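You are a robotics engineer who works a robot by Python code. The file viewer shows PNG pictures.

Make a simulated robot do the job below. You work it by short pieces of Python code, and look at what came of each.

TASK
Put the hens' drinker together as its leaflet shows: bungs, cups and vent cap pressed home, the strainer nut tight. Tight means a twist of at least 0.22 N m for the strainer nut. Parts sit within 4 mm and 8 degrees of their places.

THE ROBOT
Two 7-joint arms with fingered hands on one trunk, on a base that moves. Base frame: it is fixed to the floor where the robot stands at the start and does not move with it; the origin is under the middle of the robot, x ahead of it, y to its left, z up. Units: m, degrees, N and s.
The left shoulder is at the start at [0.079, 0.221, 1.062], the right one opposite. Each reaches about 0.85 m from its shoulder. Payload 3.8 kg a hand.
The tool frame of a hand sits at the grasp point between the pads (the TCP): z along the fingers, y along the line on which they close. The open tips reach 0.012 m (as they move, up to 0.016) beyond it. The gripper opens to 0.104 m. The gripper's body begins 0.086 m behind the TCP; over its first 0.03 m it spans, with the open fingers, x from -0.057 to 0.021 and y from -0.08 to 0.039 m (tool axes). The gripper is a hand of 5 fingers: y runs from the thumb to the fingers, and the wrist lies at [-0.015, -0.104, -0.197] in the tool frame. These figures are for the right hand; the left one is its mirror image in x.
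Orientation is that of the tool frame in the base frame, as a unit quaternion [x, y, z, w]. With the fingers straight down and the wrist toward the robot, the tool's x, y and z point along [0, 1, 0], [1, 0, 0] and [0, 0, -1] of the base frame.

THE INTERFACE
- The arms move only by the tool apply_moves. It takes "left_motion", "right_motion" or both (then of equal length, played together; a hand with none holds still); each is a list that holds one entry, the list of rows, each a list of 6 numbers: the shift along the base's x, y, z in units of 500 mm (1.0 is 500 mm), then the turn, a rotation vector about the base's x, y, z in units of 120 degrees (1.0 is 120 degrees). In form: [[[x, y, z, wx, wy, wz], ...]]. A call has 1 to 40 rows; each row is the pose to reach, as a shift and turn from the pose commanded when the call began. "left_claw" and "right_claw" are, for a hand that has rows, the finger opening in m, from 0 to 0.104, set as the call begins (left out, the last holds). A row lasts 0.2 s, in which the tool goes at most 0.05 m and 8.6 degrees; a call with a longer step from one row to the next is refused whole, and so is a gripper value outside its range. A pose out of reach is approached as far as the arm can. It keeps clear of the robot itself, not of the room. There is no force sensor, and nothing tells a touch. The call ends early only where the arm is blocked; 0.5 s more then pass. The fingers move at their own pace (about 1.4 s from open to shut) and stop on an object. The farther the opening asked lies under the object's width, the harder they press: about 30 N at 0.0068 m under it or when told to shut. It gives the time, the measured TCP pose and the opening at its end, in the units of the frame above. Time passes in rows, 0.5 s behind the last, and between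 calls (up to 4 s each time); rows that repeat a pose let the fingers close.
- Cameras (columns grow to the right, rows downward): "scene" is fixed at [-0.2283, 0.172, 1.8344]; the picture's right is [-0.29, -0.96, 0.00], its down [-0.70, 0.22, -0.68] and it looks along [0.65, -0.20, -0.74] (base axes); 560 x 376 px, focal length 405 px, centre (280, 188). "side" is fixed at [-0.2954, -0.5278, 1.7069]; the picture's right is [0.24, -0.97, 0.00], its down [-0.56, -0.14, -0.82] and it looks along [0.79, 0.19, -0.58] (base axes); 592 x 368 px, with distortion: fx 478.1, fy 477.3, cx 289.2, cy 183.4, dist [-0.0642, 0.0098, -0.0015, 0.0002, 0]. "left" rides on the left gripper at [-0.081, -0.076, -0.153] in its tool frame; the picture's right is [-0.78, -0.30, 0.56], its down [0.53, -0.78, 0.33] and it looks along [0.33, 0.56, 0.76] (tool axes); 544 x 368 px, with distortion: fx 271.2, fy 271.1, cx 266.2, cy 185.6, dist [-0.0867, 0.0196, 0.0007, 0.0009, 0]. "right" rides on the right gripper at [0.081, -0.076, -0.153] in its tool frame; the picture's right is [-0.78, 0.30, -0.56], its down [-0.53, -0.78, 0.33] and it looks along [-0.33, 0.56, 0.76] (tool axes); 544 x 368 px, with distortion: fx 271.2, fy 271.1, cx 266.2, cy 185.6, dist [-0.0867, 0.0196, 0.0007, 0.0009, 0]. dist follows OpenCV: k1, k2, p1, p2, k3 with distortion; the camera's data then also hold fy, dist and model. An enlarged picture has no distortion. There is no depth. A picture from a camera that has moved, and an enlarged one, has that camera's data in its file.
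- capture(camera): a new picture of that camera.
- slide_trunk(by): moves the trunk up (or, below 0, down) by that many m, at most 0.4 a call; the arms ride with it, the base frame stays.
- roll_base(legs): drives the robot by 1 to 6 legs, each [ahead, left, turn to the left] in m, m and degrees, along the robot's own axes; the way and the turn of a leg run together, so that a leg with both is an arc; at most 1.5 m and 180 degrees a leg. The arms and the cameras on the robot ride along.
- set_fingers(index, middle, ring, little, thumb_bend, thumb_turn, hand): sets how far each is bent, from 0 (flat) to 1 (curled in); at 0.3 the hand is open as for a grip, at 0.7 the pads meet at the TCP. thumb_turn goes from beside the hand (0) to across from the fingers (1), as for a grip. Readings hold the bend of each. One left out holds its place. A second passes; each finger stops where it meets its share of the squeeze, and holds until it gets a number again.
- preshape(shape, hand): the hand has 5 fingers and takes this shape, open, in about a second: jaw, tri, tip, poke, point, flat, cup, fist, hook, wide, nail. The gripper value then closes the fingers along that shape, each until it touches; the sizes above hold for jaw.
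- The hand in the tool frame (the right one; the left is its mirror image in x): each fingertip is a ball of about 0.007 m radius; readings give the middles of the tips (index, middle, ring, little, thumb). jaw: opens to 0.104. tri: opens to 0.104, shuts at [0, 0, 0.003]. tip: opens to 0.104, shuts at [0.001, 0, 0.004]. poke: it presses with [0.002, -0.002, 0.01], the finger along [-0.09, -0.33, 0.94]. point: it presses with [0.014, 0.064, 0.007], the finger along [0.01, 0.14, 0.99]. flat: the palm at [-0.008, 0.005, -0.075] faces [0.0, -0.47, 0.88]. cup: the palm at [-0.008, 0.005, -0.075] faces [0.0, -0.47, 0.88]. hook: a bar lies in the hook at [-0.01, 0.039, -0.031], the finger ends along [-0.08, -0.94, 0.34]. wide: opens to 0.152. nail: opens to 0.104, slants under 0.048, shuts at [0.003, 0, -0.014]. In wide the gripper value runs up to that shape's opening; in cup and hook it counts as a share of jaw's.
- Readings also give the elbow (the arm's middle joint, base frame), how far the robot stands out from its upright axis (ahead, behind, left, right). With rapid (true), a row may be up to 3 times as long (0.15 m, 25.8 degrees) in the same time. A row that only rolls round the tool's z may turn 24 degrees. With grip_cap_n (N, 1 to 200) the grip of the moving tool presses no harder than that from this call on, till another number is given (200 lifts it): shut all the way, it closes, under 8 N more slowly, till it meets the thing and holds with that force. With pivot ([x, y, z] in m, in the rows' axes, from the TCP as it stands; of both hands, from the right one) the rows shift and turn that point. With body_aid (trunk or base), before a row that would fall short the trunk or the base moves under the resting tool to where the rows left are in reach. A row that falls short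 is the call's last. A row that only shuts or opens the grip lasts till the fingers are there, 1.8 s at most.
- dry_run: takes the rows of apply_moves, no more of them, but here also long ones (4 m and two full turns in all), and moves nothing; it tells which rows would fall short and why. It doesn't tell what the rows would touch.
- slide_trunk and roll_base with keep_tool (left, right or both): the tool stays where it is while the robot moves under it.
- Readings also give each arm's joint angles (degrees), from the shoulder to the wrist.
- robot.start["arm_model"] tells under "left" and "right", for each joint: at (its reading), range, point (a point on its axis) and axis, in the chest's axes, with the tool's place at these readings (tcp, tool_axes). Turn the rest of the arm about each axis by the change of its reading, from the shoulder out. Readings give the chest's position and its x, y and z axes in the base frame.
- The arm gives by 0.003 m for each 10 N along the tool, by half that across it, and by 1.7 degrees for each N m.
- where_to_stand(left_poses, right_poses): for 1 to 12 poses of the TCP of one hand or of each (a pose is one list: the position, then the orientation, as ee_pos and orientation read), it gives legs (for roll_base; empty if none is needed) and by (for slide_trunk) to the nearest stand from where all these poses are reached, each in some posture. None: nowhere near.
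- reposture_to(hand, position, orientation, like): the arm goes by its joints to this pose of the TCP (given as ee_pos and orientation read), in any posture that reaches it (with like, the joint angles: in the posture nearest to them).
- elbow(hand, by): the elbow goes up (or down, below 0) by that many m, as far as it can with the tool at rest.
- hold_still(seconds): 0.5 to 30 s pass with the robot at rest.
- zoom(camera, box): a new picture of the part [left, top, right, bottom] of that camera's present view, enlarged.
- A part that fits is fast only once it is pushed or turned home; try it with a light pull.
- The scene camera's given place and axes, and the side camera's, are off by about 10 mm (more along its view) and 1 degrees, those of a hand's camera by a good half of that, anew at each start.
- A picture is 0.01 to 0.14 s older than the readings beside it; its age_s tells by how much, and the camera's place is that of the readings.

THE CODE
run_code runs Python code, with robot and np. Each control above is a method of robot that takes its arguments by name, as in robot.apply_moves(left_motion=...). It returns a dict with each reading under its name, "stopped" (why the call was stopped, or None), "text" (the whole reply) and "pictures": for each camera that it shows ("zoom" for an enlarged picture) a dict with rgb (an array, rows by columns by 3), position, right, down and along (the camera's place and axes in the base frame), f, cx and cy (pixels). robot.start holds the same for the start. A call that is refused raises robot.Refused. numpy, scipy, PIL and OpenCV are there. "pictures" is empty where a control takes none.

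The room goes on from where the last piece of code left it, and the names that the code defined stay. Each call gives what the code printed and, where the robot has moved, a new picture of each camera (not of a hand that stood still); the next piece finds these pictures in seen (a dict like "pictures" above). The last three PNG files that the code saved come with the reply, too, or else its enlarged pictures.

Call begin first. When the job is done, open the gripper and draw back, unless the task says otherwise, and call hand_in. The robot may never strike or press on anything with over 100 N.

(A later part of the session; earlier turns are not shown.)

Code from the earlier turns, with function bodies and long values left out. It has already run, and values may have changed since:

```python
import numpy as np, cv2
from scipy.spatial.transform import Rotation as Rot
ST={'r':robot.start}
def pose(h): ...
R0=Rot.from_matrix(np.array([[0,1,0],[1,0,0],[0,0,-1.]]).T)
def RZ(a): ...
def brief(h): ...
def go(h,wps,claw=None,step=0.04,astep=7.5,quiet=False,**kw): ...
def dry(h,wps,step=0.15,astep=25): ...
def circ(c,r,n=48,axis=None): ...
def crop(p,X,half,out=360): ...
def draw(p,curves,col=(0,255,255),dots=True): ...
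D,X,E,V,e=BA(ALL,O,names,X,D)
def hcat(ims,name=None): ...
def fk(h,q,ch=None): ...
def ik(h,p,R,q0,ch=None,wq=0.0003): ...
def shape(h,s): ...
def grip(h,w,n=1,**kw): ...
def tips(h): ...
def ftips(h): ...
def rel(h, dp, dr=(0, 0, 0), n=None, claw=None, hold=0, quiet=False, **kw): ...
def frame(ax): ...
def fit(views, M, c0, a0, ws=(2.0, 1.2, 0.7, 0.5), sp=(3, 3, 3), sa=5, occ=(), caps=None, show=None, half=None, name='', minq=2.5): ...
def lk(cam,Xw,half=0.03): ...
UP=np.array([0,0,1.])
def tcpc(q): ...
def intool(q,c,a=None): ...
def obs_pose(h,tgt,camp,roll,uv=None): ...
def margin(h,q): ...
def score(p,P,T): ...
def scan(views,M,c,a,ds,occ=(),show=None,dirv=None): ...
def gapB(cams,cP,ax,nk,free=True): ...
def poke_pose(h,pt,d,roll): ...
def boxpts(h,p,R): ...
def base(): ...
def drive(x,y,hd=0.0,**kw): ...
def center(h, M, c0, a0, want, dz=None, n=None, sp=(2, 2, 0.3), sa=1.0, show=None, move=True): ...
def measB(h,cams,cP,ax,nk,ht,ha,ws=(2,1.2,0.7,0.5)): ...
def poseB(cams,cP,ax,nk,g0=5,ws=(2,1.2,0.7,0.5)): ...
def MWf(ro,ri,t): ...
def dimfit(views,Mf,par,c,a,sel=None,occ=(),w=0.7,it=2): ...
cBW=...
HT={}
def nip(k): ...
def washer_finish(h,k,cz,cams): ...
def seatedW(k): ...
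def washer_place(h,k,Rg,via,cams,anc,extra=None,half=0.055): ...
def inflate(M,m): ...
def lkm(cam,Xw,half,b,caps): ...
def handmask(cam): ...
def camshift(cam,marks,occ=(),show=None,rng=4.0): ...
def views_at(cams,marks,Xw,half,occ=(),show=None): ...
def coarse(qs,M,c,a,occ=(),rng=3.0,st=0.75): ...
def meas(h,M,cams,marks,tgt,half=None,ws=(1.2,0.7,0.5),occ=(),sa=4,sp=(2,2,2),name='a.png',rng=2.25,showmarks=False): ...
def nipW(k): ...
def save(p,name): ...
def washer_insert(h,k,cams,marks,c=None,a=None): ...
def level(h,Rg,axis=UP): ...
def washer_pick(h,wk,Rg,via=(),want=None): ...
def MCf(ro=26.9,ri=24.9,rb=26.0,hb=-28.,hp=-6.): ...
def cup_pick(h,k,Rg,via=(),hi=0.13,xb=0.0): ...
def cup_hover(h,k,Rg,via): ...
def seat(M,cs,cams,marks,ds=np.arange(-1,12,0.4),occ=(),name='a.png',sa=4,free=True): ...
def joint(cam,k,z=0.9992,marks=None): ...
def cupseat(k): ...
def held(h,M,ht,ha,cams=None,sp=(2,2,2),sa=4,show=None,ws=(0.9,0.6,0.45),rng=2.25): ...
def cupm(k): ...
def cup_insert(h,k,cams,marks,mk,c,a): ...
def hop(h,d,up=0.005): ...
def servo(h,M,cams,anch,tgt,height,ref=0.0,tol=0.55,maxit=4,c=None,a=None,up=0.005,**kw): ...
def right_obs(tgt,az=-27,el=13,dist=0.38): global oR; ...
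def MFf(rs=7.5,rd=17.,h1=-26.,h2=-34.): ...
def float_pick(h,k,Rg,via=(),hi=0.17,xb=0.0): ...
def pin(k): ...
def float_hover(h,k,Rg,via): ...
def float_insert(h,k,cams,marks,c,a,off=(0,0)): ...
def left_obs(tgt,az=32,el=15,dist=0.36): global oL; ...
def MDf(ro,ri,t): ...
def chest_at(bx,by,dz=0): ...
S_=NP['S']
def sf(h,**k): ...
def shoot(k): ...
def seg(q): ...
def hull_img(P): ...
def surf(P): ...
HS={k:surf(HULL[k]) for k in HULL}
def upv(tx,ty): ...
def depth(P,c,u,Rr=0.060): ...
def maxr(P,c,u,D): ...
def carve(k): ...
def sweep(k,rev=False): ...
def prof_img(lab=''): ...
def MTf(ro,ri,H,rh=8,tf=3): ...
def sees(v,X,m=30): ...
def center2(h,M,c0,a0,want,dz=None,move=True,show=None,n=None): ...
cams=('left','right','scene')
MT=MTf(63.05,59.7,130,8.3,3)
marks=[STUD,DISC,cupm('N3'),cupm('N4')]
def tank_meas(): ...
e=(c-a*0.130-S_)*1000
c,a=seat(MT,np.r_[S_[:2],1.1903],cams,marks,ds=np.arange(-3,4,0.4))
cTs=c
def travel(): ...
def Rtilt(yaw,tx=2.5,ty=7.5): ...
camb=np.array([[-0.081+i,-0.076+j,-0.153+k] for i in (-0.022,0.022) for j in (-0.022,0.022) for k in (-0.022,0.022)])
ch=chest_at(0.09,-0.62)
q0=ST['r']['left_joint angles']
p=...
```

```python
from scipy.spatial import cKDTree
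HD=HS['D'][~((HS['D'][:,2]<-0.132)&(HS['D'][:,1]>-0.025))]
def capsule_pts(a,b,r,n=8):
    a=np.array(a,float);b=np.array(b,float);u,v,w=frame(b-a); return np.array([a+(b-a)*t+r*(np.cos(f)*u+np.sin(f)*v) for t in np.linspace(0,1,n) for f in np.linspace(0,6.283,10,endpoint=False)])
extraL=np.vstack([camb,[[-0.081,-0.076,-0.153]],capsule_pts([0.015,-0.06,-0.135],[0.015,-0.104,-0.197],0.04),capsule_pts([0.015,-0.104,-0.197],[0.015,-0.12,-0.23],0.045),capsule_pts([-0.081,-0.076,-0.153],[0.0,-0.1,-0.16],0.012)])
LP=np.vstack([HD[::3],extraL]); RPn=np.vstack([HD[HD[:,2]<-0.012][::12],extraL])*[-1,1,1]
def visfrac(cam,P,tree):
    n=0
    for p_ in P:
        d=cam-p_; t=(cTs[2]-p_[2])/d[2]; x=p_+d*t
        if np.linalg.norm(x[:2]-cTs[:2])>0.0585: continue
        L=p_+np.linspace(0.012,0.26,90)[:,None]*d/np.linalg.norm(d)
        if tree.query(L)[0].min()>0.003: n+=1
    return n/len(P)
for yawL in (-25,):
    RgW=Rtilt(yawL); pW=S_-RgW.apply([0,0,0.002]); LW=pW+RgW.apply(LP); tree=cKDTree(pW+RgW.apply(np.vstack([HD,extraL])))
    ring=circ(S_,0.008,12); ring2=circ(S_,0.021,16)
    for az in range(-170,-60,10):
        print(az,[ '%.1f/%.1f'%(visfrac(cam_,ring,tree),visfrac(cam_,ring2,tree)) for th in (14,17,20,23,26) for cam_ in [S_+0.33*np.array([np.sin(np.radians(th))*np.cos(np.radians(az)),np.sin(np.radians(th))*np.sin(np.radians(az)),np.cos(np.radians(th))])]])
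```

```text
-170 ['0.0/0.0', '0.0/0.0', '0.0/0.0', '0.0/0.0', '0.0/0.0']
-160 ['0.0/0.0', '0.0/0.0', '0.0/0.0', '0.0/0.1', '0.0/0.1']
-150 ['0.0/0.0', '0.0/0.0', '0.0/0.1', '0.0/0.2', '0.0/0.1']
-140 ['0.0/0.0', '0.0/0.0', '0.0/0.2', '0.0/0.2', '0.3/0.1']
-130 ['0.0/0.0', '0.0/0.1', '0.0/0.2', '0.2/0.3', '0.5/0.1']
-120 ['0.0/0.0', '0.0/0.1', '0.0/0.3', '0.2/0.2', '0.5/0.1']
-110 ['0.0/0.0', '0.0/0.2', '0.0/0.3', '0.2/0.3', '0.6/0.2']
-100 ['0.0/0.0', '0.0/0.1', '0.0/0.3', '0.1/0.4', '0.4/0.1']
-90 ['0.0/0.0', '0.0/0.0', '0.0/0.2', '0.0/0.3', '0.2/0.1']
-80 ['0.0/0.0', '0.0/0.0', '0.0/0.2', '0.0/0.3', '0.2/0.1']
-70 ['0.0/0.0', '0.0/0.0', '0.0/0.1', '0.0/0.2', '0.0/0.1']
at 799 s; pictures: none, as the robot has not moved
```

```python
TX,TY=2.5,5.0
RgW=Rtilt(-25,TX,TY); pW=S_-RgW.apply([0,0,0.002]); tree=cKDTree(pW+RgW.apply(np.vstack([HD,extraL])))
print('max r',maxr(HS['D'],np.array([0,0,0.002]),upv(TX,TY),0.110), 'depth',depth(HD,np.array([0,0,0.002]),upv(TX,TY),0.0585))
def dirv(az,th): return np.array([np.sin(np.radians(th))*np.cos(np.radians(az)),np.sin(np.radians(th))*np.sin(np.radians(az)),np.cos(np.radians(th))])
for az in (-125,-115,-105): print(az,['%.1f/%.1f'%(visfrac(S_+0.33*dirv(az,th),ring,tree),visfrac(S_+0.33*dirv(az,th),ring2,tree)) for th in (18,20,22,24,26)])
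# left hand swept over its descent, plus the tank
obst=np.vstack([pW+[0,0,dz]+RgW.apply(LP[::2]) for dz in (0,0.04,0.08,0.12)]+[circ(cTs-[0,0,dz],0.063,36) for dz in (0,0.04,0.08)])
treeO=cKDTree(obst); res=[]; q0=ST['r']['right_joint angles']
for dz in (0.0,0.1):
  ch=chest_at(0.03,-0.17,dz)
  for dist in (0.31,0.36):
    camp=S_+dist*dirv(-114,23.5)
    for uv in ((190,140),(120,185),(150,280),(250,70),(400,70)):
        for ro in range(-180,180,20):
            p,R=obs_pose('right',S_,camp,ro,uv); cl=treeO.query(p+R.apply(RPn))[0].min()
            if cl<0.03: continue
            q,ep,er=ik('right',p,R,[100,40,-60,80,60,-60,20],ch)
            if ep<0.001 and er<0.5: res.append((min(margin('right',q),25)+min(cl,0.07)*400,dz,dist,uv,ro,cl,p,R,q,fk('right',q,ch)[2][3]))
res.sort(key=lambda r:-r[0])
for r_ in res[:14]: print('%.0f'%r_[0],r_[1:5],'cl %.3f'%r_[5],r_[6].round(3),(r_[7]*R0.inv()).as_rotvec(degrees=True).round(0),r_[8],r_[9].round(2))
```

```text
max r (np.float64(0.053844105251073505), array([ 0.0565,  0.019 , -0.085 ])) depth (np.float64(0.11521352019501943), array([ 0.0235, -0.062 , -0.109 ]))
-125 ['0.0/0.3', '0.2/0.4', '0.4/0.4', '0.6/0.2', '0.8/0.1']
-115 ['0.0/0.3', '0.2/0.4', '0.4/0.4', '0.7/0.3', '0.9/0.1']
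-105 ['0.0/0.3', '0.0/0.4', '0.4/0.4', '0.6/0.3', '0.7/0.1']
43 (0.0, 0.36, (190, 140), 40) cl 0.044 [ 0.574 -0.056  1.225] [25. 26.  1.] [120.   2. -82.  46. 108. -87.  57.] [ 0.34 -0.37  1.3 ]
43 (0.1, 0.36, (190, 140), 40) cl 0.044 [ 0.574 -0.056  1.225] [25. 26.  1.] [109.   9. -82.  63. 100. -79.  63.] [ 0.36 -0.41  1.34]
42 (0.1, 0.36, (190, 140), 20) cl 0.044 [ 0.601 -0.064  1.226] [17. 23. 20.] [109.   2. -81.  48. 101. -80.  35.] [ 0.36 -0.37  1.34]
42 (0.0, 0.36, (150, 280), 60) cl 0.043 [ 0.635 -0.056  1.233] [ 34.   1. -21.] [119.   8. -83.  66.  79. -76.  94.] [ 0.35 -0.4   1.29]
42 (0.1, 0.36, (150, 280), 60) cl 0.043 [ 0.635 -0.056  1.233] [ 34.   1. -21.] [107.  13. -83.  78.  67. -72. 102.] [ 0.36 -0.43  1.33]
41 (0.0, 0.36, (120, 185), 60) cl 0.041 [ 0.583 -0.077  1.226] [ 23.  17. -22.] [126.   6. -89.  59. 101. -87.  84.] [ 0.33 -0.39  1.32]
41 (0.1, 0.36, (120, 185), 60) cl 0.041 [ 0.583 -0.077  1.226] [ 23.  17. -22.] [116.  12. -90.  74.  92. -80.  92.] [ 0.35 -0.42  1.37]
40 (0.1, 0.36, (120, 185), 80) cl 0.038 [ 0.553 -0.063  1.227] [ 28.  21. -41.] [120.  10. -93.  77.  98. -83. 115.] [ 0.35 -0.41  1.39]
40 (0.0, 0.36, (150, 280), 40) cl 0.037 [ 0.657 -0.044  1.242] [31. -1. -1.] [115.   6. -77.  58.  80. -68.  68.] [ 0.35 -0.39  1.27]
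40 (0.1, 0.36, (150, 280), 40) cl 0.037 [ 0.657 -0.044  1.242] [31. -1. -1.] [103.  11. -77.  71.  69. -63.  75.] [ 0.37 -0.42  1.31]
39 (0.0, 0.36, (120, 185), 40) cl 0.036 [ 0.615 -0.081  1.23 ] [18. 12. -3.] [122.   3. -85.  49.  96. -84.  58.] [ 0.34 -0.37  1.3 ]
39 (0.1, 0.36, (120, 185), 40) cl 0.036 [ 0.615 -0.081  1.23 ] [18. 12. -3.] [112.  10. -86.  66.  88. -76.  67.] [ 0.36 -0.41  1.35]
39 (0.1, 0.36, (120, 185), 20) cl 0.035 [ 0.646 -0.074  1.238] [13.  8. 16.] [109.   5. -81.  54.  87. -73.  39.] [ 0.36 -0.39  1.34]
39 (0.0, 0.36, (120, 185), 80) cl 0.038 [ 0.553 -0.063  1.227] [ 28.  21. -41.] [130.   5. -92.  62. 107. -91. 107.] [ 0.32 -0.38  1.34]
at 799 s; pictures: none, as the robot has not moved
```

```python
oW=res[0]
grip('left',0.042)
go('left',[(pW+[-0.02,0,0.16],RgW),(pW+[0,0,0.125],RgW,0.02)]); print(ST['r']['left_elbow'])
wpsR=[([0.50,-0.25,1.25],RZ(10)*R0),(oW[6]+[-0.01,-0.06,0.02],oW[7]),(oW[6],oW[7],0.015)]
dry('right',wpsR); go('right',wpsR)
def tank_fit(cams_=('scene','side','right','left'),show=None):
    qs=[lk(c_,cTs-[0,0,0.04],0.11) for c_ in cams_]
    for q in qs: q['caps']=q['caps']+handmask('left')+handmask('right')
    return fit(qs,MT,cTs,UP,ws=(2.5,1.2,0.7,0.5),show=show)
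sh=[]; tank_fit(show=sh); hcat([s['rgb'] for s in sh],'a.png')
go('left',[(pW+[0,0,0.06],RgW,0.012)])
q1=lk('right',S_,0.06); q2=lk('left',pose('left')[0],0.06); hcat([q1['rgb'],q2['rgb']],'b.png')
```

```text
left t=801.7 [0.6383 0.0771 1.2106] rot [  5.6   1.5 -24.9] w 0.0419 J [128.3, 43.7, -98.7, 70.4, 101.6, -76.0, 0.8] stopped: None
[0.2694, 0.2331, 1.2924]
every row is in reach
right fingertips at the last pose, as now bent (base frame): [[0.596, -0.076, 1.279], [0.592, -0.09, 1.272], [0.591, -0.107, 1.272], [0.592, -0.12, 1.27], [0.6, -0.046, 1.244]]
right t=805.8 [ 0.574  -0.0573  1.2264] rot [25.1 26.3  1.3] w 0.0956 J [114.4, -1.1, -68.3, 43.4, 94.5, -92.4, 56.1] stopped: None
 c [0.63714, 0.07759, 1.18963] ax [-0.003, 0.0, 1.0] n [137, 118, 156, 148] med 0.19 sd [0.05 0.04 0.07 0.04 0.03]
left t=807.4 [0.6353 0.0768 1.1455] rot [  5.6   1.5 -24.9] w 0.0419 J [124.8, 49.1, -101.8, 79.9, 98.7, -69.0, 4.5] stopped: None
at 807 s; pictures: scene, right, left, side, a.png, b.png
```

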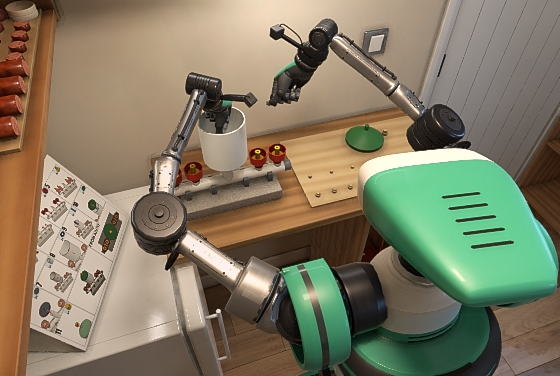

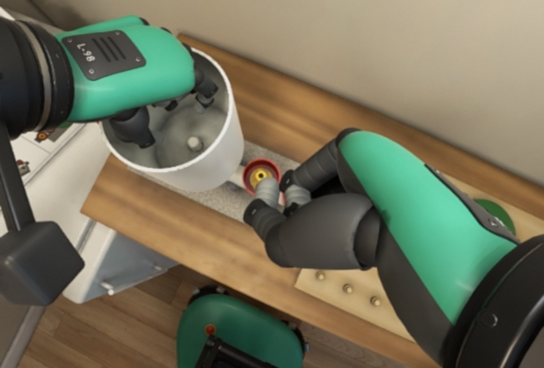

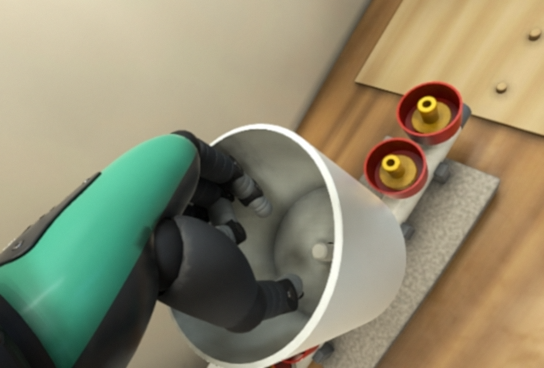

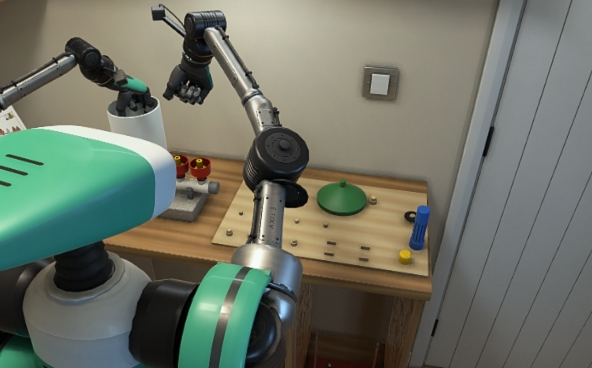

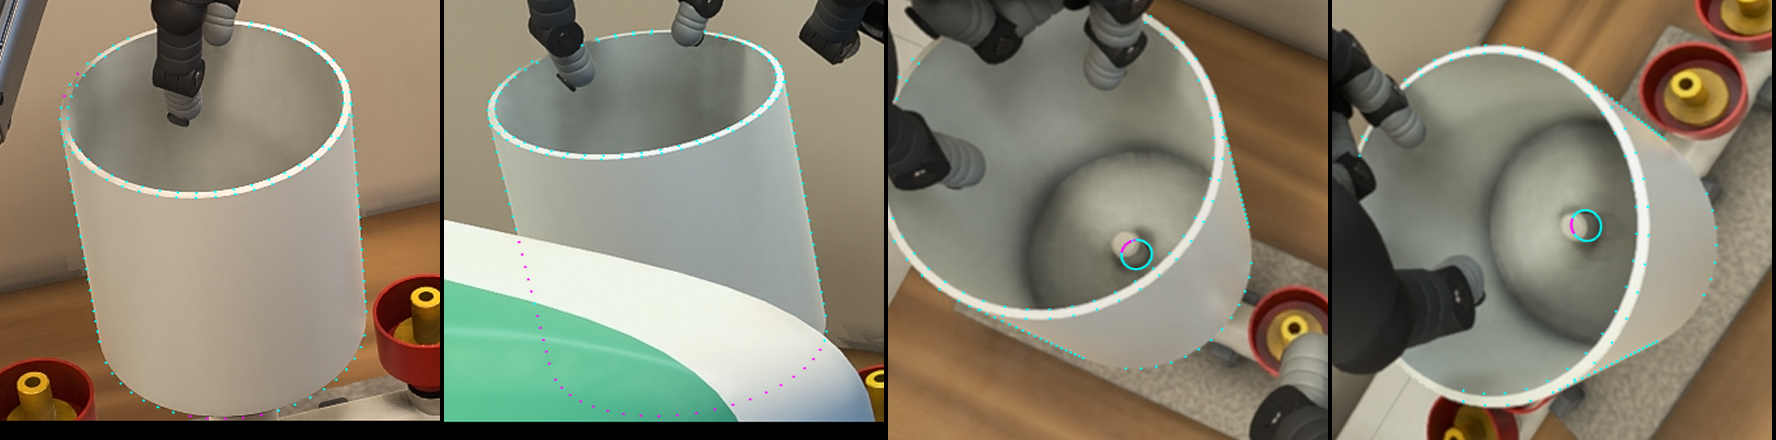

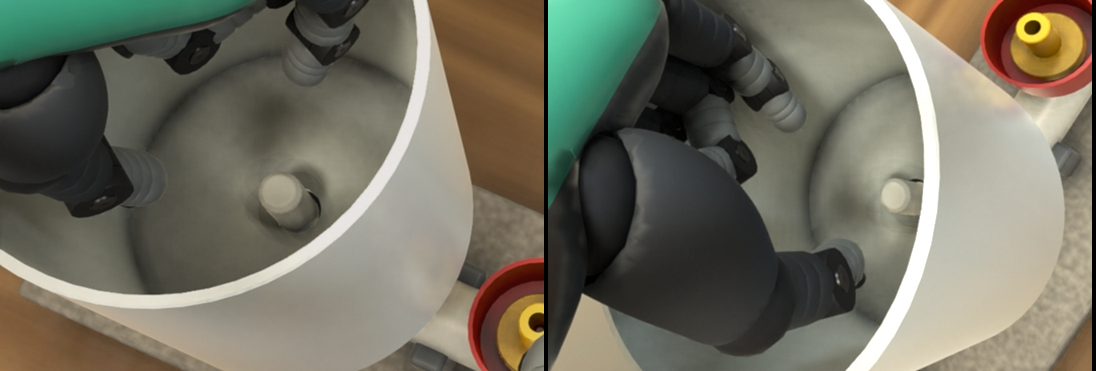

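```python
ims=[]
for dz in (0.025,0.008,-0.003):
    go('left',[(pW+[0,0,dz],RgW,0.006)])
    c,a=tank_fit(('scene','side')); ims.append(lk('right',S_,0.05)['rgb'])
    if np.linalg.norm(a[:2])>0.012: print('tank tilts'); break
hcat(ims,'b.png')
```

```text
left t=809.0 [0.637  0.0774 1.1118] rot [  4.9   1.6 -25.1] w 0.0419 J [121.5, 51.1, -102.2, 82.9, 96.7, -65.5, 5.7] stopped: None
 c [0.63727, 0.0777, 1.18999] ax [0.001, 0.001, 1.0] n [105, 92] med 0.11 sd [0.13 0.07 0.15 0.1  0.05]
left t=809.9 [0.6364 0.0789 1.0945] rot [  5.4   1.1 -24.9] w 0.0419 J [120.1, 52.1, -102.6, 85.0, 94.7, -63.3, 6.9] stopped: None
 c [0.6373, 0.07771, 1.18989] ax [0.002, 0.001, 1.0] n [110, 90] med 0.11 sd [0.13 0.07 0.12 0.08 0.06]
left t=810.7 [0.6375 0.0765 1.0816] rot [  5.4   1.1 -24.9] w 0.0419 J [118.5, 52.3, -103.4, 85.7, 93.8, -61.4, 7.5] stopped: None
 c [0.6373, 0.07772, 1.18989] ax [0.002, 0.001, 1.0] n [110, 89] med 0.11 sd [0.13 0.08 0.11 0.08 0.06]
at 811 s; pictures: scene, left, side, b.png
```

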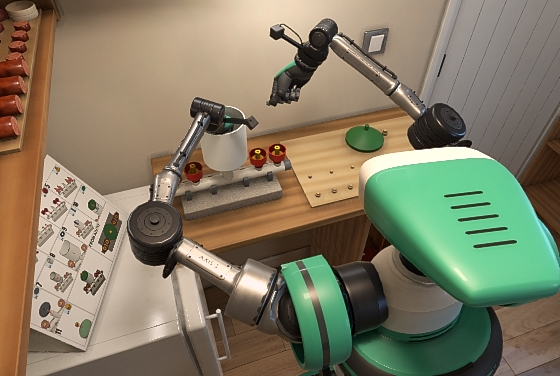

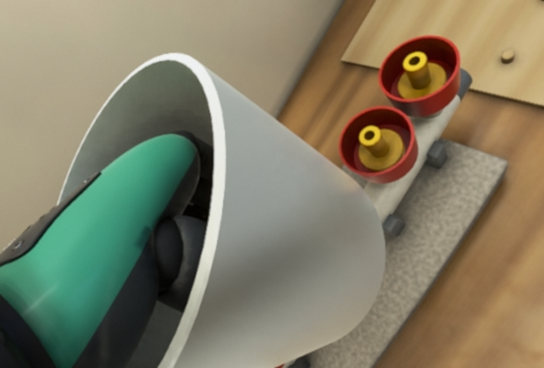

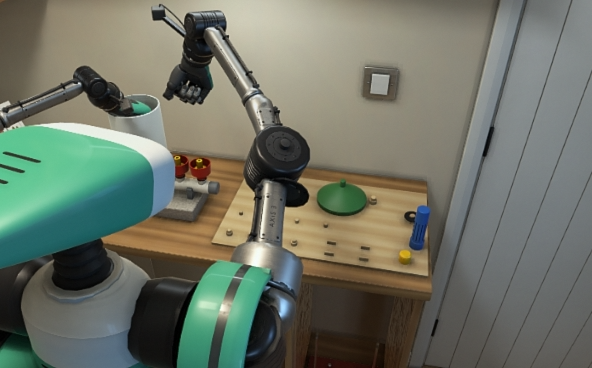

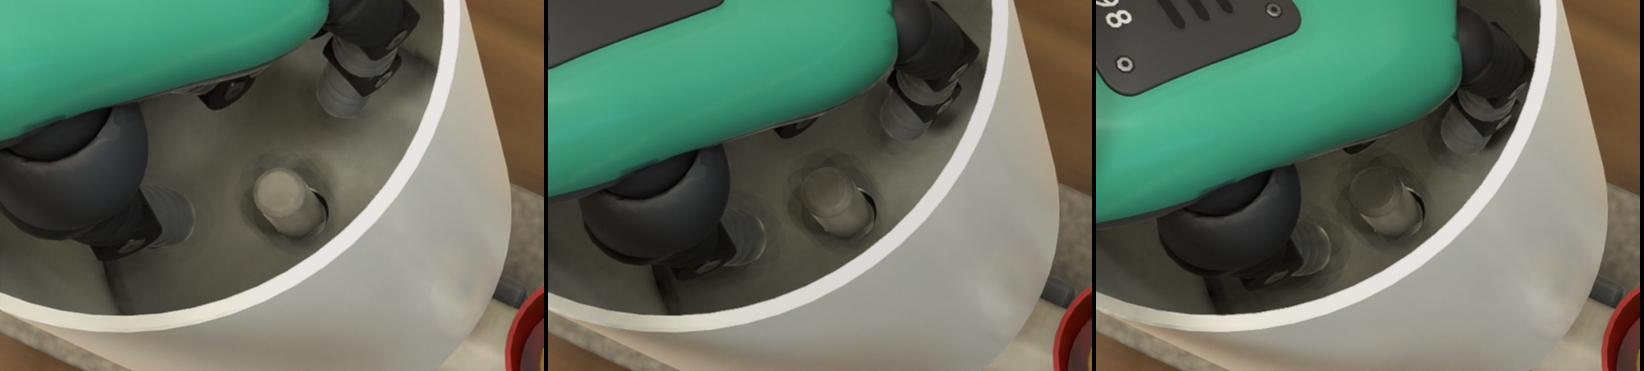

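```python
go('left',[(pW+[0,0,0.03],RgW,0.008),(pW+[0,0,0.13],RgW,0.02)])
go('right',[(oW[6]+[-0.01,-0.06,0.02],oW[7]),([0.50,-0.25,1.25],RZ(10)*R0)])
travel(); drive(0.09,-0.62)
MBW=MWf(21,8,3); MBW['half']=0.03
RgP=Rtilt(-88,TX,TY); wantW=np.array([0.0,0.0,0.0025]); pP_=cBW-RgP.apply(wantW)
wps=[([0.68,-0.55,1.15],RZ(-60)*R0),(pP_+[0,0,0.14],RgP),(pP_+[0,0,0.03],RgP,0.02)]
dry('left',wps+[(pP_,RgP)])
go('left',wps,claw=0.054); tips('left')
sh=[]; q=lk('left',cBW,0.036); q['caps']=q['caps']+handmask('left')
c=coarse([q],MBW,cBW,UP,(),3.0); c,a=fit([q],MBW,c,UP,sp=(2,2,0.3),sa=1,show=sh,ws=(1.2,0.7,0.5)); print(intool(q,c,a)); 
print(dimfit([q],MWf,[21,8,3],c,a)); save(sh[0],'a.png')
```

```text
left t=813.1 [0.6364 0.0788 1.2154] rot [  6.    1.4 -24.9] w 0.0419 J [127.9, 43.9, -97.4, 70.4, 100.7, -77.0, 0.7] stopped: None
right t=815.0 [ 0.4992 -0.2508  1.2509] rot [-0.2 -0.1  9.7] w 0.0956 J [116.9, 36.9, -67.0, 101.2, 82.3, -100.4, 53.3] stopped: None
base [0.0956, -0.6205, 0.7] None L [0.5512, -0.4497, 1.2409] R [0.5361, -0.9186, 1.1613]
every row is in reach
left fingertips at the last pose, as now bent (base frame): [[0.711, -0.649, 0.917], [0.715, -0.619, 0.97], [0.73, -0.616, 0.98], [0.741, -0.615, 0.987], [0.709, -0.592, 0.921]]
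left t=825.8 [ 0.7087 -0.6214  0.9528] rot [  5.6  -2.1 -88. ] w 0.052 J [93.2, 14.4, -89.7, 51.6, 114.5, -63.9, -59.6] stopped: None
tip 0.052 [0.49, 0.93, 0.95, 0.96, 0.5, 1.0] [[-0.0002, 0.0339, 0.0045], [0.0085, -0.0038, -0.047], [0.0248, -0.0076, -0.0543], [0.0374, -0.0078, -0.0618], [0.0006, -0.0347, 0.0028]]
 c [0.7092, -0.62352, 0.91953] ax [0.004, -0.003, 1.0] n [124] med 0.10 sd [0.15 0.11 0.28 0.49 0.57]
(array([-0.0035,  0.005 ,  0.0327]), array([ 0.0898, -0.0368, -0.9953]))
dims [20.9994  8.334   2.7107] c [ 0.7092 -0.6235  0.9196] med 0.060182090108762035
(array([20.9994,  8.334 ,  2.7107]), array([ 0.7092, -0.6235,  0.9196]))
at 826 s; pictures: scene, right, left, side, a.png
```

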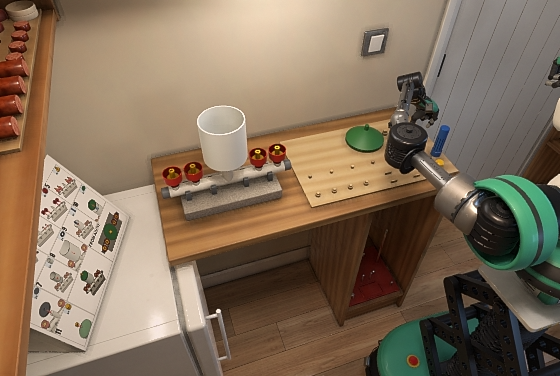

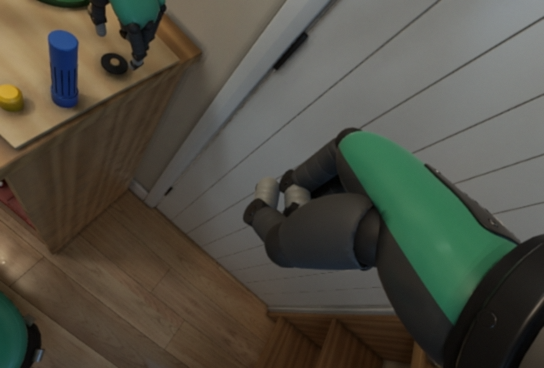

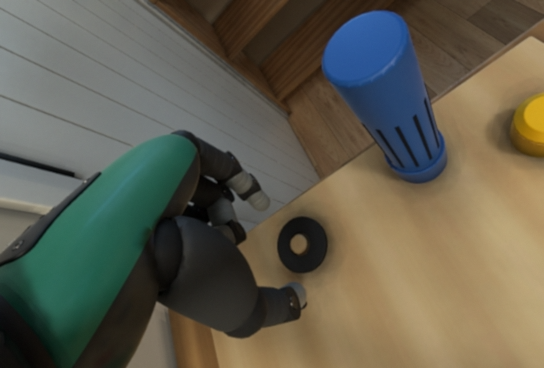

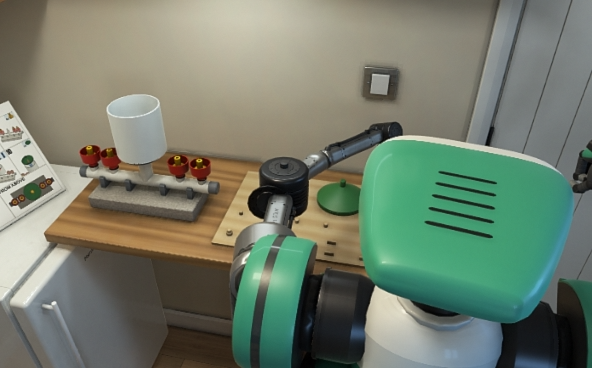

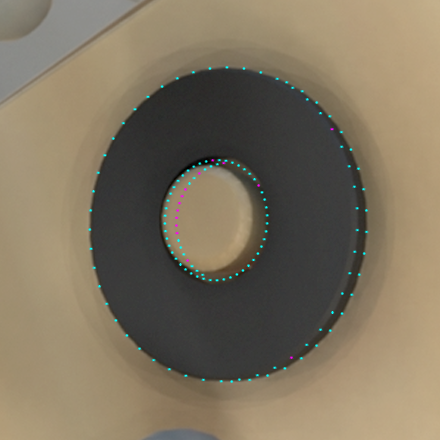

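```python
MBW=MWf(21,8.3,3); MBW['half']=0.03
wantW=np.array([0.0005,0.0,0.002])
center(  'left',MBW,cBW,UP,wantW,dz=-0.016); center('left',MBW,cBW,UP,wantW); sh=[]
d=center('left',MBW,cBW,UP,wantW,move=False,show=sh)
print(((ftips('left')[[0,4]]-cBW)*1000).round(1))
q1=lk('left',cBW,0.045); q2=lk('right',cBW,0.045)
hcat([crop(q1,cBW,0.045,600)['rgb'],crop(q2,cBW,0.045,600)['rgb']],'a.png')
```

```text
 c [0.70917, -0.62353, 0.91951] ax [0.003, -0.006, 1.0] n [127] med 0.09 sd [0.15 0.1  0.28 0.47 0.54]
  in tool [-3.5228  5.0104 32.7455] need [ -1.2339  -3.8133 -31.153 ]
left t=827.0 [ 0.7088 -0.6242  0.9363] rot [  5.6  -2.1 -88. ] w 0.052 J [91.5, 13.8, -89.6, 51.0, 113.7, -62.7, -60.2] stopped: None
 c [0.70977, -0.62539, 0.91987] ax [-0.008, 0.002, 1.0] n [125] med 0.09 sd [0.15 0.11 0.26 0.43 0.49]
  in tool [-0.8505  1.77   17.5847] need [  0.0627  -1.1258 -15.7025]
left t=828.0 [ 0.7088 -0.6249  0.9215] rot [  5.6  -2.2 -88. ] w 0.052 J [89.9, 13.2, -89.5, 49.9, 113.2, -61.8, -61.2] stopped: None
 c [0.70896, -0.6251, 0.91961] ax [0.002, -0.002, 1.0] n [121] med 0.06 sd [0.16 0.11 0.26 0.4  0.44]
  in tool [ 0.0492 -0.4659  1.9077] need [-0.4734  0.4468  0.0714]
[[  0.8 -35.9  -3.9]
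 [ -1.   32.5   0.4]]
at 828 s; pictures: scene, left, side, a.png
```

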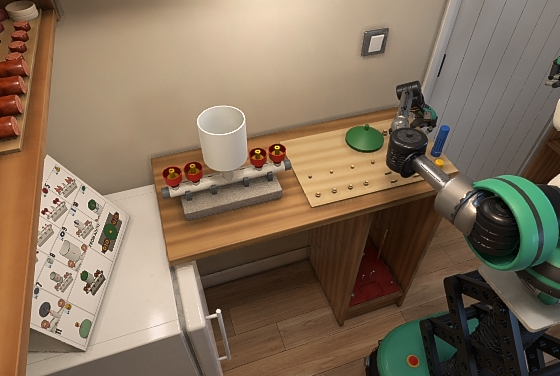

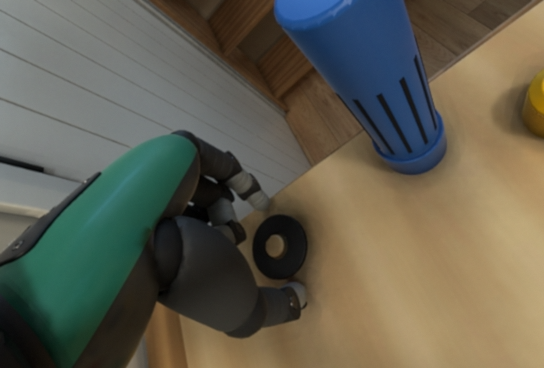

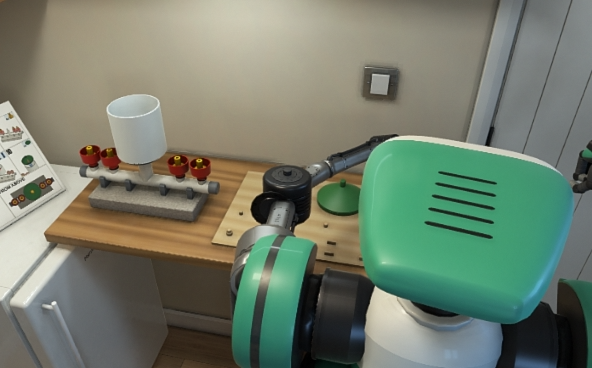

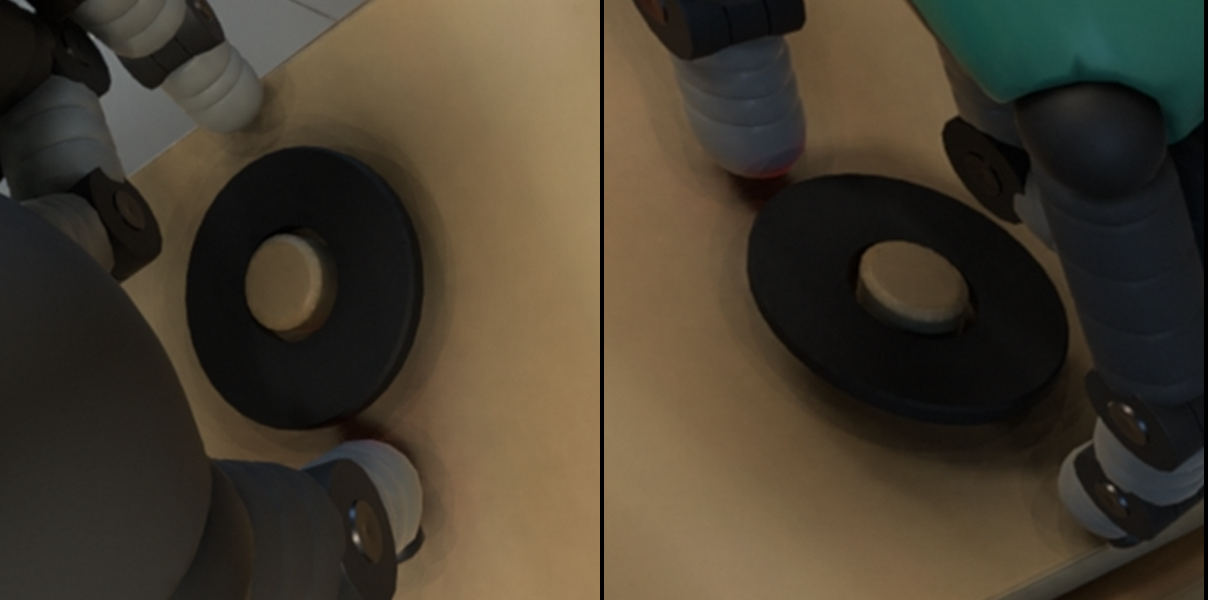

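```python
grip('left',0.0,grip_cap_n=5,n=2); tips('left'); sh=[]
HT['left']=held('left',MBW,[0.0003,0,0.002],upv(TX,TY),show=sh,sp=(1.5,1.5,1.0))
rel('left',[0,0,0.016],n=4); tips('left')
HT['left']=held('left',MBW,*HT['left'],cams=['left','right'],show=sh,sp=(1.5,1.5,1.5)); hcat([s['rgb'] for s in sh],'a.png')
def tilts(ha): return np.degrees(np.arctan2(-ha[1],-ha[2])).round(1),np.degrees(np.arctan2(ha[0],-ha[2])).round(1)
print('tx,ty',tilts(HT['left'][1]))
```

```text
tip 0.0364 [0.56, 0.95, 0.97, 0.98, 0.56, 1.0] [[-0.0002, 0.0244, 0.0029], [0.0088, -0.004, -0.0506], [0.0253, -0.0062, -0.0584], [0.0349, -0.008, -0.0639], [0.0003, -0.0279, 0.0027]]
 c [0.70806, -0.62666, 0.91961] ax [-0.0, -0.012, 1.0] n [109] med 0.09 sd [0.32 0.25 0.57 0.6  0.73]
  in tool mm [-0.92  1.22  1.84] [ 0.085  -0.0275 -0.996 ]
left t=830.7 [ 0.7089 -0.6259  0.9378] rot [  5.8  -2.1 -87.9] w 0.0381 J [92.3, 13.4, -91.0, 50.4, 115.2, -62.4, -60.5] stopped: None
tip 0.0381 [0.56, 0.98, 0.99, 1.0, 0.55, 1.0] [[0.0005, 0.0256, 0.0037], [0.0086, -0.0026, -0.0537], [0.025, -0.0064, -0.061], [0.0374, -0.007, -0.0667], [0.0003, -0.0279, 0.0027]]
 c [0.70884, -0.62576, 0.93718] ax [-0.01, -0.02, 1.0] n [117, 79] med 0.12 sd [0.1  0.07 0.13 0.34 0.41]
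  in tool mm [-1.47 -0.14 -1.31] [ 0.0771 -0.0229 -0.9968]
tx,ty (np.float64(1.3), np.float64(4.4))
at 831 s; pictures: scene, left, side, a.png
```

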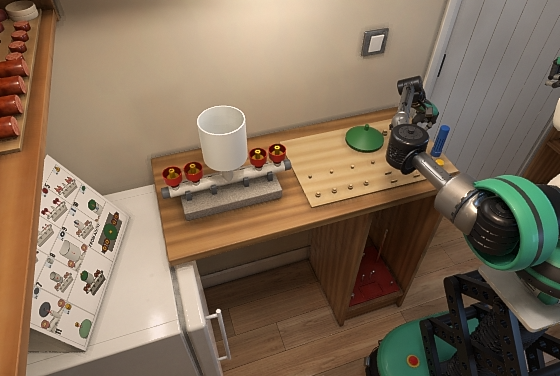

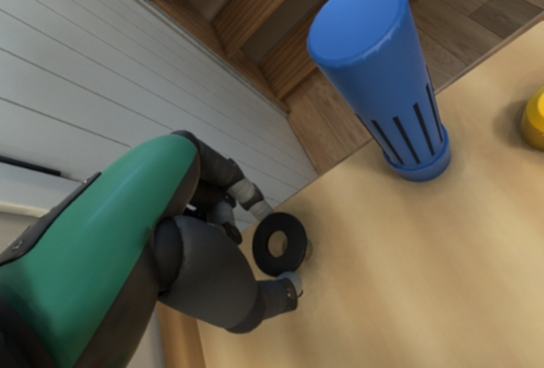

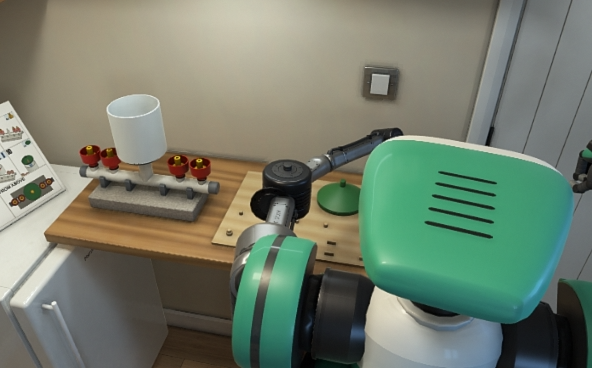

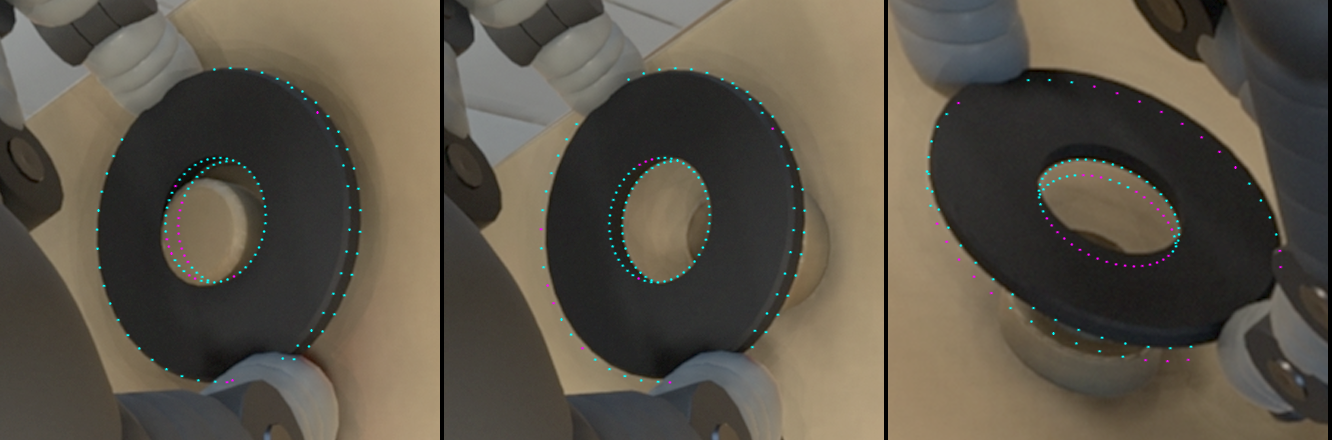

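```python
sh=[]
HT['left']=held('left',MBW,[-0.0009,0.001,0.0018],HT['left'][1],show=sh,sp=(2,2,2)); print('tx,ty',tilts(HT['left'][1]))
for i in range(2):
    rel('left',[0.015,0.015,0.01],n=1,quiet=True); rel('left',[-0.015,-0.015,-0.01],n=1,quiet=True)
tips('left')
HT['left']=held('left',MBW,*HT['left'],show=sh,sp=(2,2,2)); print('tx,ty',tilts(HT['left'][1])); hcat([s['rgb'] for s in sh],'a.png')
```

```text
c [0.70983, -0.62662, 0.9352] ax [-0.023, 0.001, 1.0] n [119] med 0.11 sd [0.39 0.27 0.67 0.83 0.78]
  in tool mm [-0.68  0.84  0.7 ] [ 0.0655 -0.0435 -0.9969]
tx,ty (np.float64(2.5), np.float64(3.8))
tip 0.0371 [0.56, 0.97, 0.99, 1.0, 0.55, 1.0] [[0.0003, 0.0242, 0.0042], [0.0093, -0.0034, -0.0533], [0.025, -0.0064, -0.061], [0.0374, -0.007, -0.0667], [0.0006, -0.0287, 0.002]]
 c [0.70805, -0.6269, 0.93483] ax [-0.031, 0.011, 0.999] n [122] med 0.14 sd [0.41 0.28 0.72 0.89 0.82]
  in tool mm [-0.16  0.51  1.  ] [ 0.057  -0.0541 -0.9969]
tx,ty (np.float64(3.1), np.float64(3.3))
at 833 s; pictures: scene, side, a.png
```

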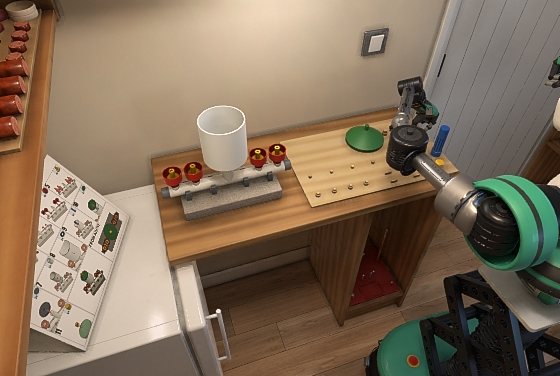

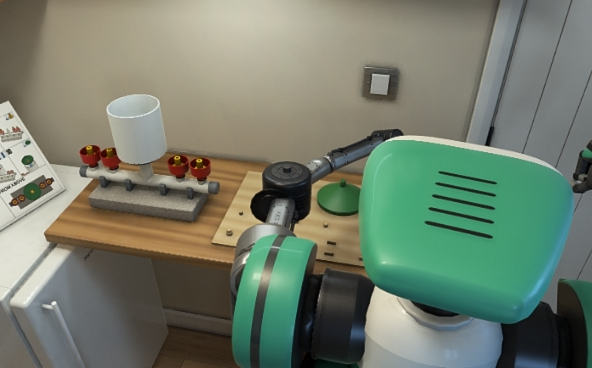

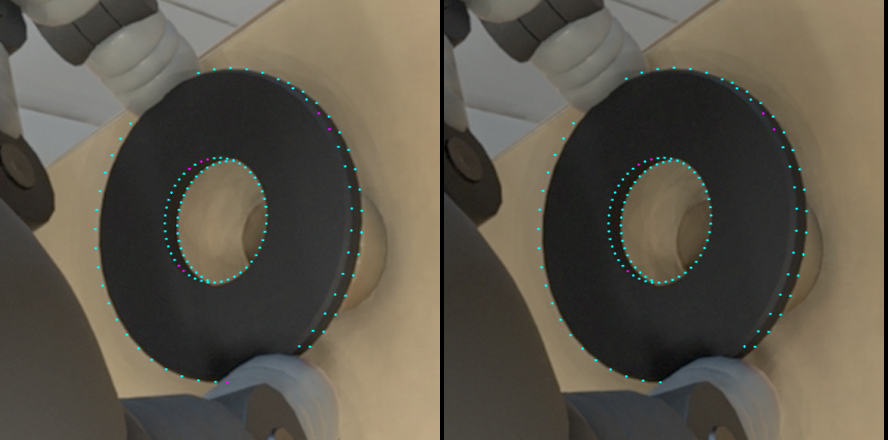

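```python
sh=[]
for k in range(2):
    HT['left']=held('left',MBW,*HT['left'],show=sh,sp=(4,4,4),sa=20,ws=(1.5,1.0,0.7,0.5),rng=0.75); print('tx,ty',tilts(HT['left'][1]))
hcat([s['rgb'] for s in sh],'a.png')
```

```text
c [0.70826, -0.62703, 0.93448] ax [-0.037, 0.01, 0.999] n [118] med 0.11 sd [0.44 0.3  0.76 0.92 0.85]
  in tool mm [0.02 0.67 1.36] [ 0.0512 -0.0533 -0.9973]
tx,ty (np.float64(3.1), np.float64(2.9))
 c [0.70824, -0.62701, 0.93454] ax [-0.037, 0.01, 0.999] n [120] med 0.10 sd [0.43 0.29 0.74 0.9  0.85]
  in tool mm [0.   0.64 1.3 ] [ 0.0506 -0.0526 -0.9973]
tx,ty (np.float64(3.0), np.float64(2.9))
at 833 s; pictures: a.png
```

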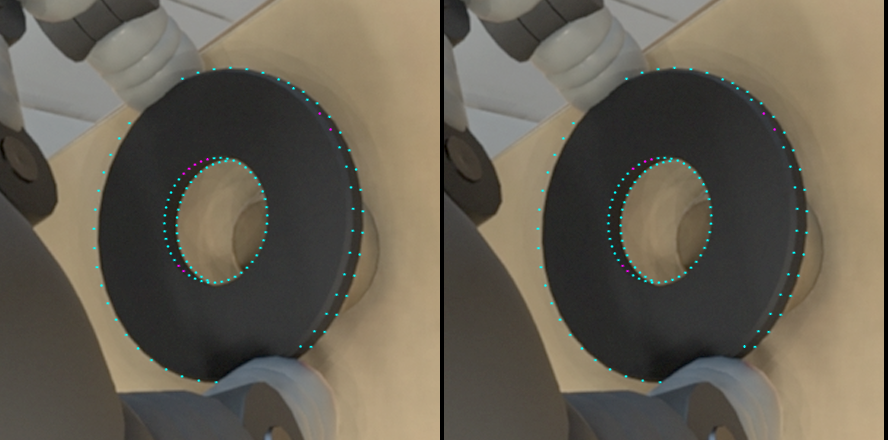

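```python
MBW['edges']=[('c',20.6,1.3),('c',20.85,-1.2),('c',8.3,1.5),('c',8.3,-1.5)]
p,R=pose('left'); b=base()
go('left',[(p+[0,0,0.06],None,0.015),(p+[0,0.02,0.16],None,0.025),([b[0]+0.53,b[1]+0.18,1.24],Rtilt(-25,TX,TY),0.03)],astep=6); tips('left')
drive(0.03,-0.17); tips('left')
sh=[]; HT['left']=held('left',MBW,*HT['left'],show=sh,sp=(2,2,2),sa=8); print('tx,ty',tilts(HT['left'][1]))
RgW=Rtilt(-25,TX,TY); pW=S_-RgW.apply(HT['left'][0])
go('left',[(pW+[0,0,0.15],RgW,0.02),(pW+[0,0,0.11],RgW,0.015),(pW+[0,0,0.075],RgW,0.012)])
wpsR=[([0.50,-0.25,1.25],RZ(10)*R0),(oW[6]+[-0.01,-0.06,0.02],oW[7]),(oW[6],oW[7],0.015)]
go('right',wpsR)
q1=lk('right',S_+[0,0,0.03],0.06); q2=lk('left',S_+[0,0,0.04],0.06); hcat([q1['rgb'],q2['rgb']],'b.png')
```

```text
left t=837.8 [ 0.629  -0.438   1.2411] rot [  5.1   1.5 -25.2] w 0.0359 J [133.6, 47.0, -96.7, 89.1, 101.2, -79.4, 16.9] stopped: None
tip 0.0359 [0.56, 0.98, 0.99, 1.0, 0.55, 1.0] [[0.0003, 0.0242, 0.0042], [0.0079, -0.0032, -0.0541], [0.0253, -0.0063, -0.062], [0.0366, -0.007, -0.0677], [0.0006, -0.0284, 0.0029]]
base [0.0311, -0.166, -0.2] None L [0.5659, 0.0141, 1.2429] R [0.4712, -0.465, 1.1615]
tip 0.0359 [0.56, 0.98, 0.99, 1.0, 0.55, 1.0] [[0.0003, 0.0242, 0.0042], [0.0079, -0.0032, -0.0541], [0.0253, -0.0063, -0.062], [0.0366, -0.007, -0.0677], [0.0006, -0.0284, 0.0029]]
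 c [0.56561, 0.01295, 1.24102] ax [-0.022, -0.023, 0.999] n [117] med 0.12 sd [0.49 0.23 0.77 0.74 1.11]
  in tool mm [-0.85  0.52  1.04] [ 0.0497 -0.0535 -0.9973]
tx,ty (np.float64(3.1), np.float64(2.9))
left t=844.0 [0.6382 0.0772 1.1602] rot [  5.6   1.6 -25.2] w 0.0359 J [122.9, 48.8, -99.0, 79.9, 97.4, -70.5, 5.0] stopped: None
right t=847.6 [ 0.5744 -0.0569  1.2229] rot [24.4 26.2  1. ] w 0.0956 J [107.9, -0.1, -62.0, 48.2, 86.3, -94.2, 57.5] stopped: None
at 848 s; pictures: scene, right, left, side, b.png
```

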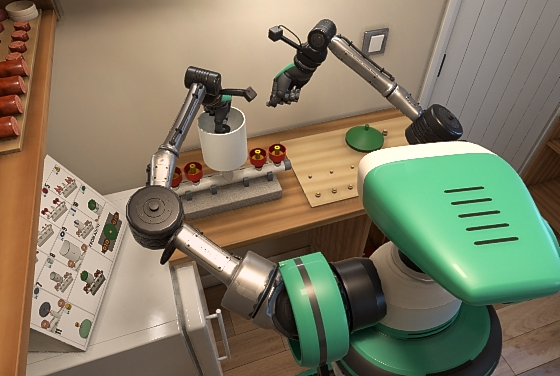

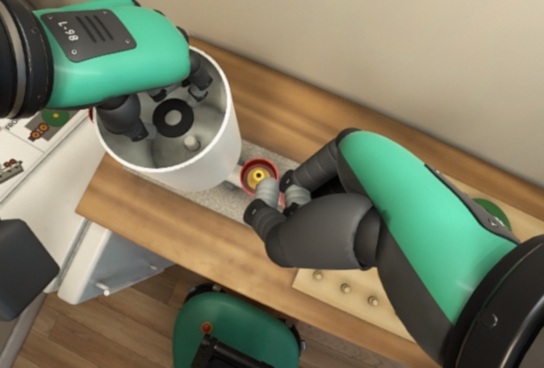

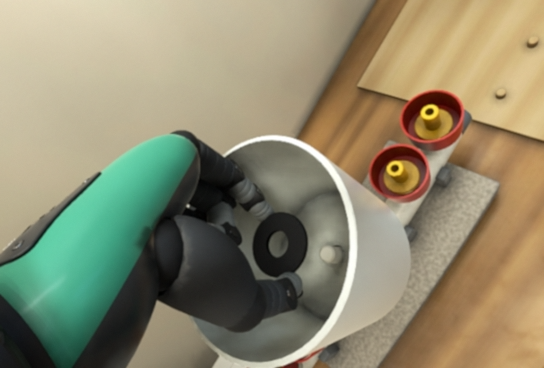

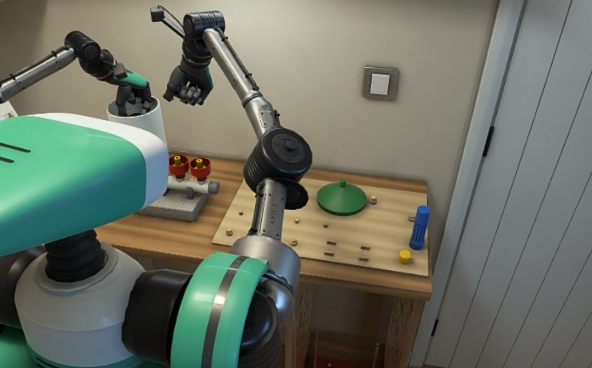

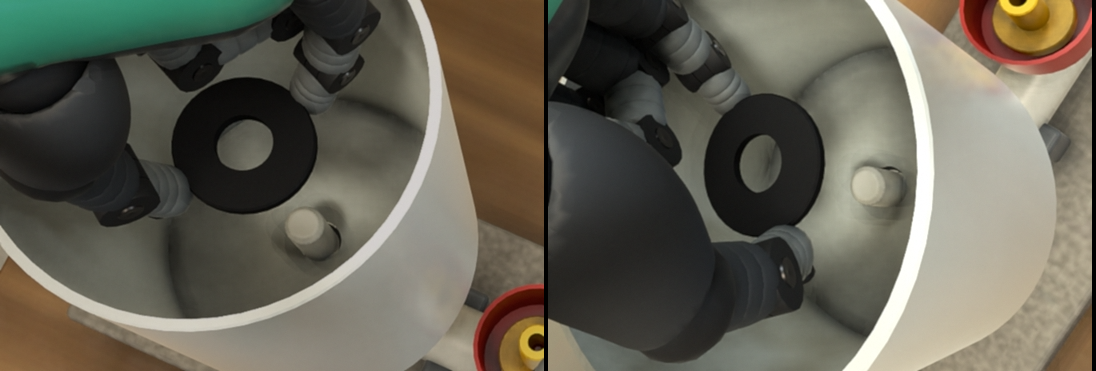

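```python
cTs=np.array([0.6373,0.0777,1.1901])
MTr=dict(MT); MTr['edges']=[('c',59.7,0),('c',62.95,-0.1)]; MTr['half']=0.075; MTr['mid']=0
RIM=(MTr,cTs.copy(),UP)
MSi=dict(prof=[(0,-21),(7.5,-21),(7.5,-1.5),(6,0),(0,0)],edges=[('s',7.5,-18,7.5,-2.5),('c',7.4,-1.4)],half=0.02)
STUDi=(MSi,S_.copy(),UP)
cams=('left','right'); marks=[RIM,STUDi]; VERB=True
qa,c,a=meas('left',MBW,cams,marks,S_,rng=2.25,showmarks=True,sa=8)
ims=[]
for q in views_at(cams,marks,S_,0.02):
    q=crop(q,S_,0.014,440); g=q['rgb'].astype(float); q['rgb']=np.clip((g-g.mean())*2.5+128,0,255).astype(np.uint8); ims.append(draw(q,[circ(S_,0.006),circ(S_-[0,0,0.0015],0.0075)])['rgb'])
hcat(ims,'b.png')
```

```text
shift left [ 0.19  0.53 -1.01] n [47, 67] med 0.11
 shift right [1.42 0.36 0.59] n [49, 68] med 0.10
 c [0.63761, 0.07613, 1.15795] ax [-0.013, -0.049, 0.999] n [123, 123] med 0.16 sd [0.14 0.13 0.27 0.6  0.62]
 in tool [-1.01  0.51  0.74] part-target mm [ 0.88 -1.92 73.65] tilt [-0.7 -2.8]
 shift left [ 0.2   0.54 -1.01] n [47, 67] med 0.12
 shift right [1.42 0.36 0.59] n [49, 68] med 0.10
at 848 s; pictures: a.png, b.png
```

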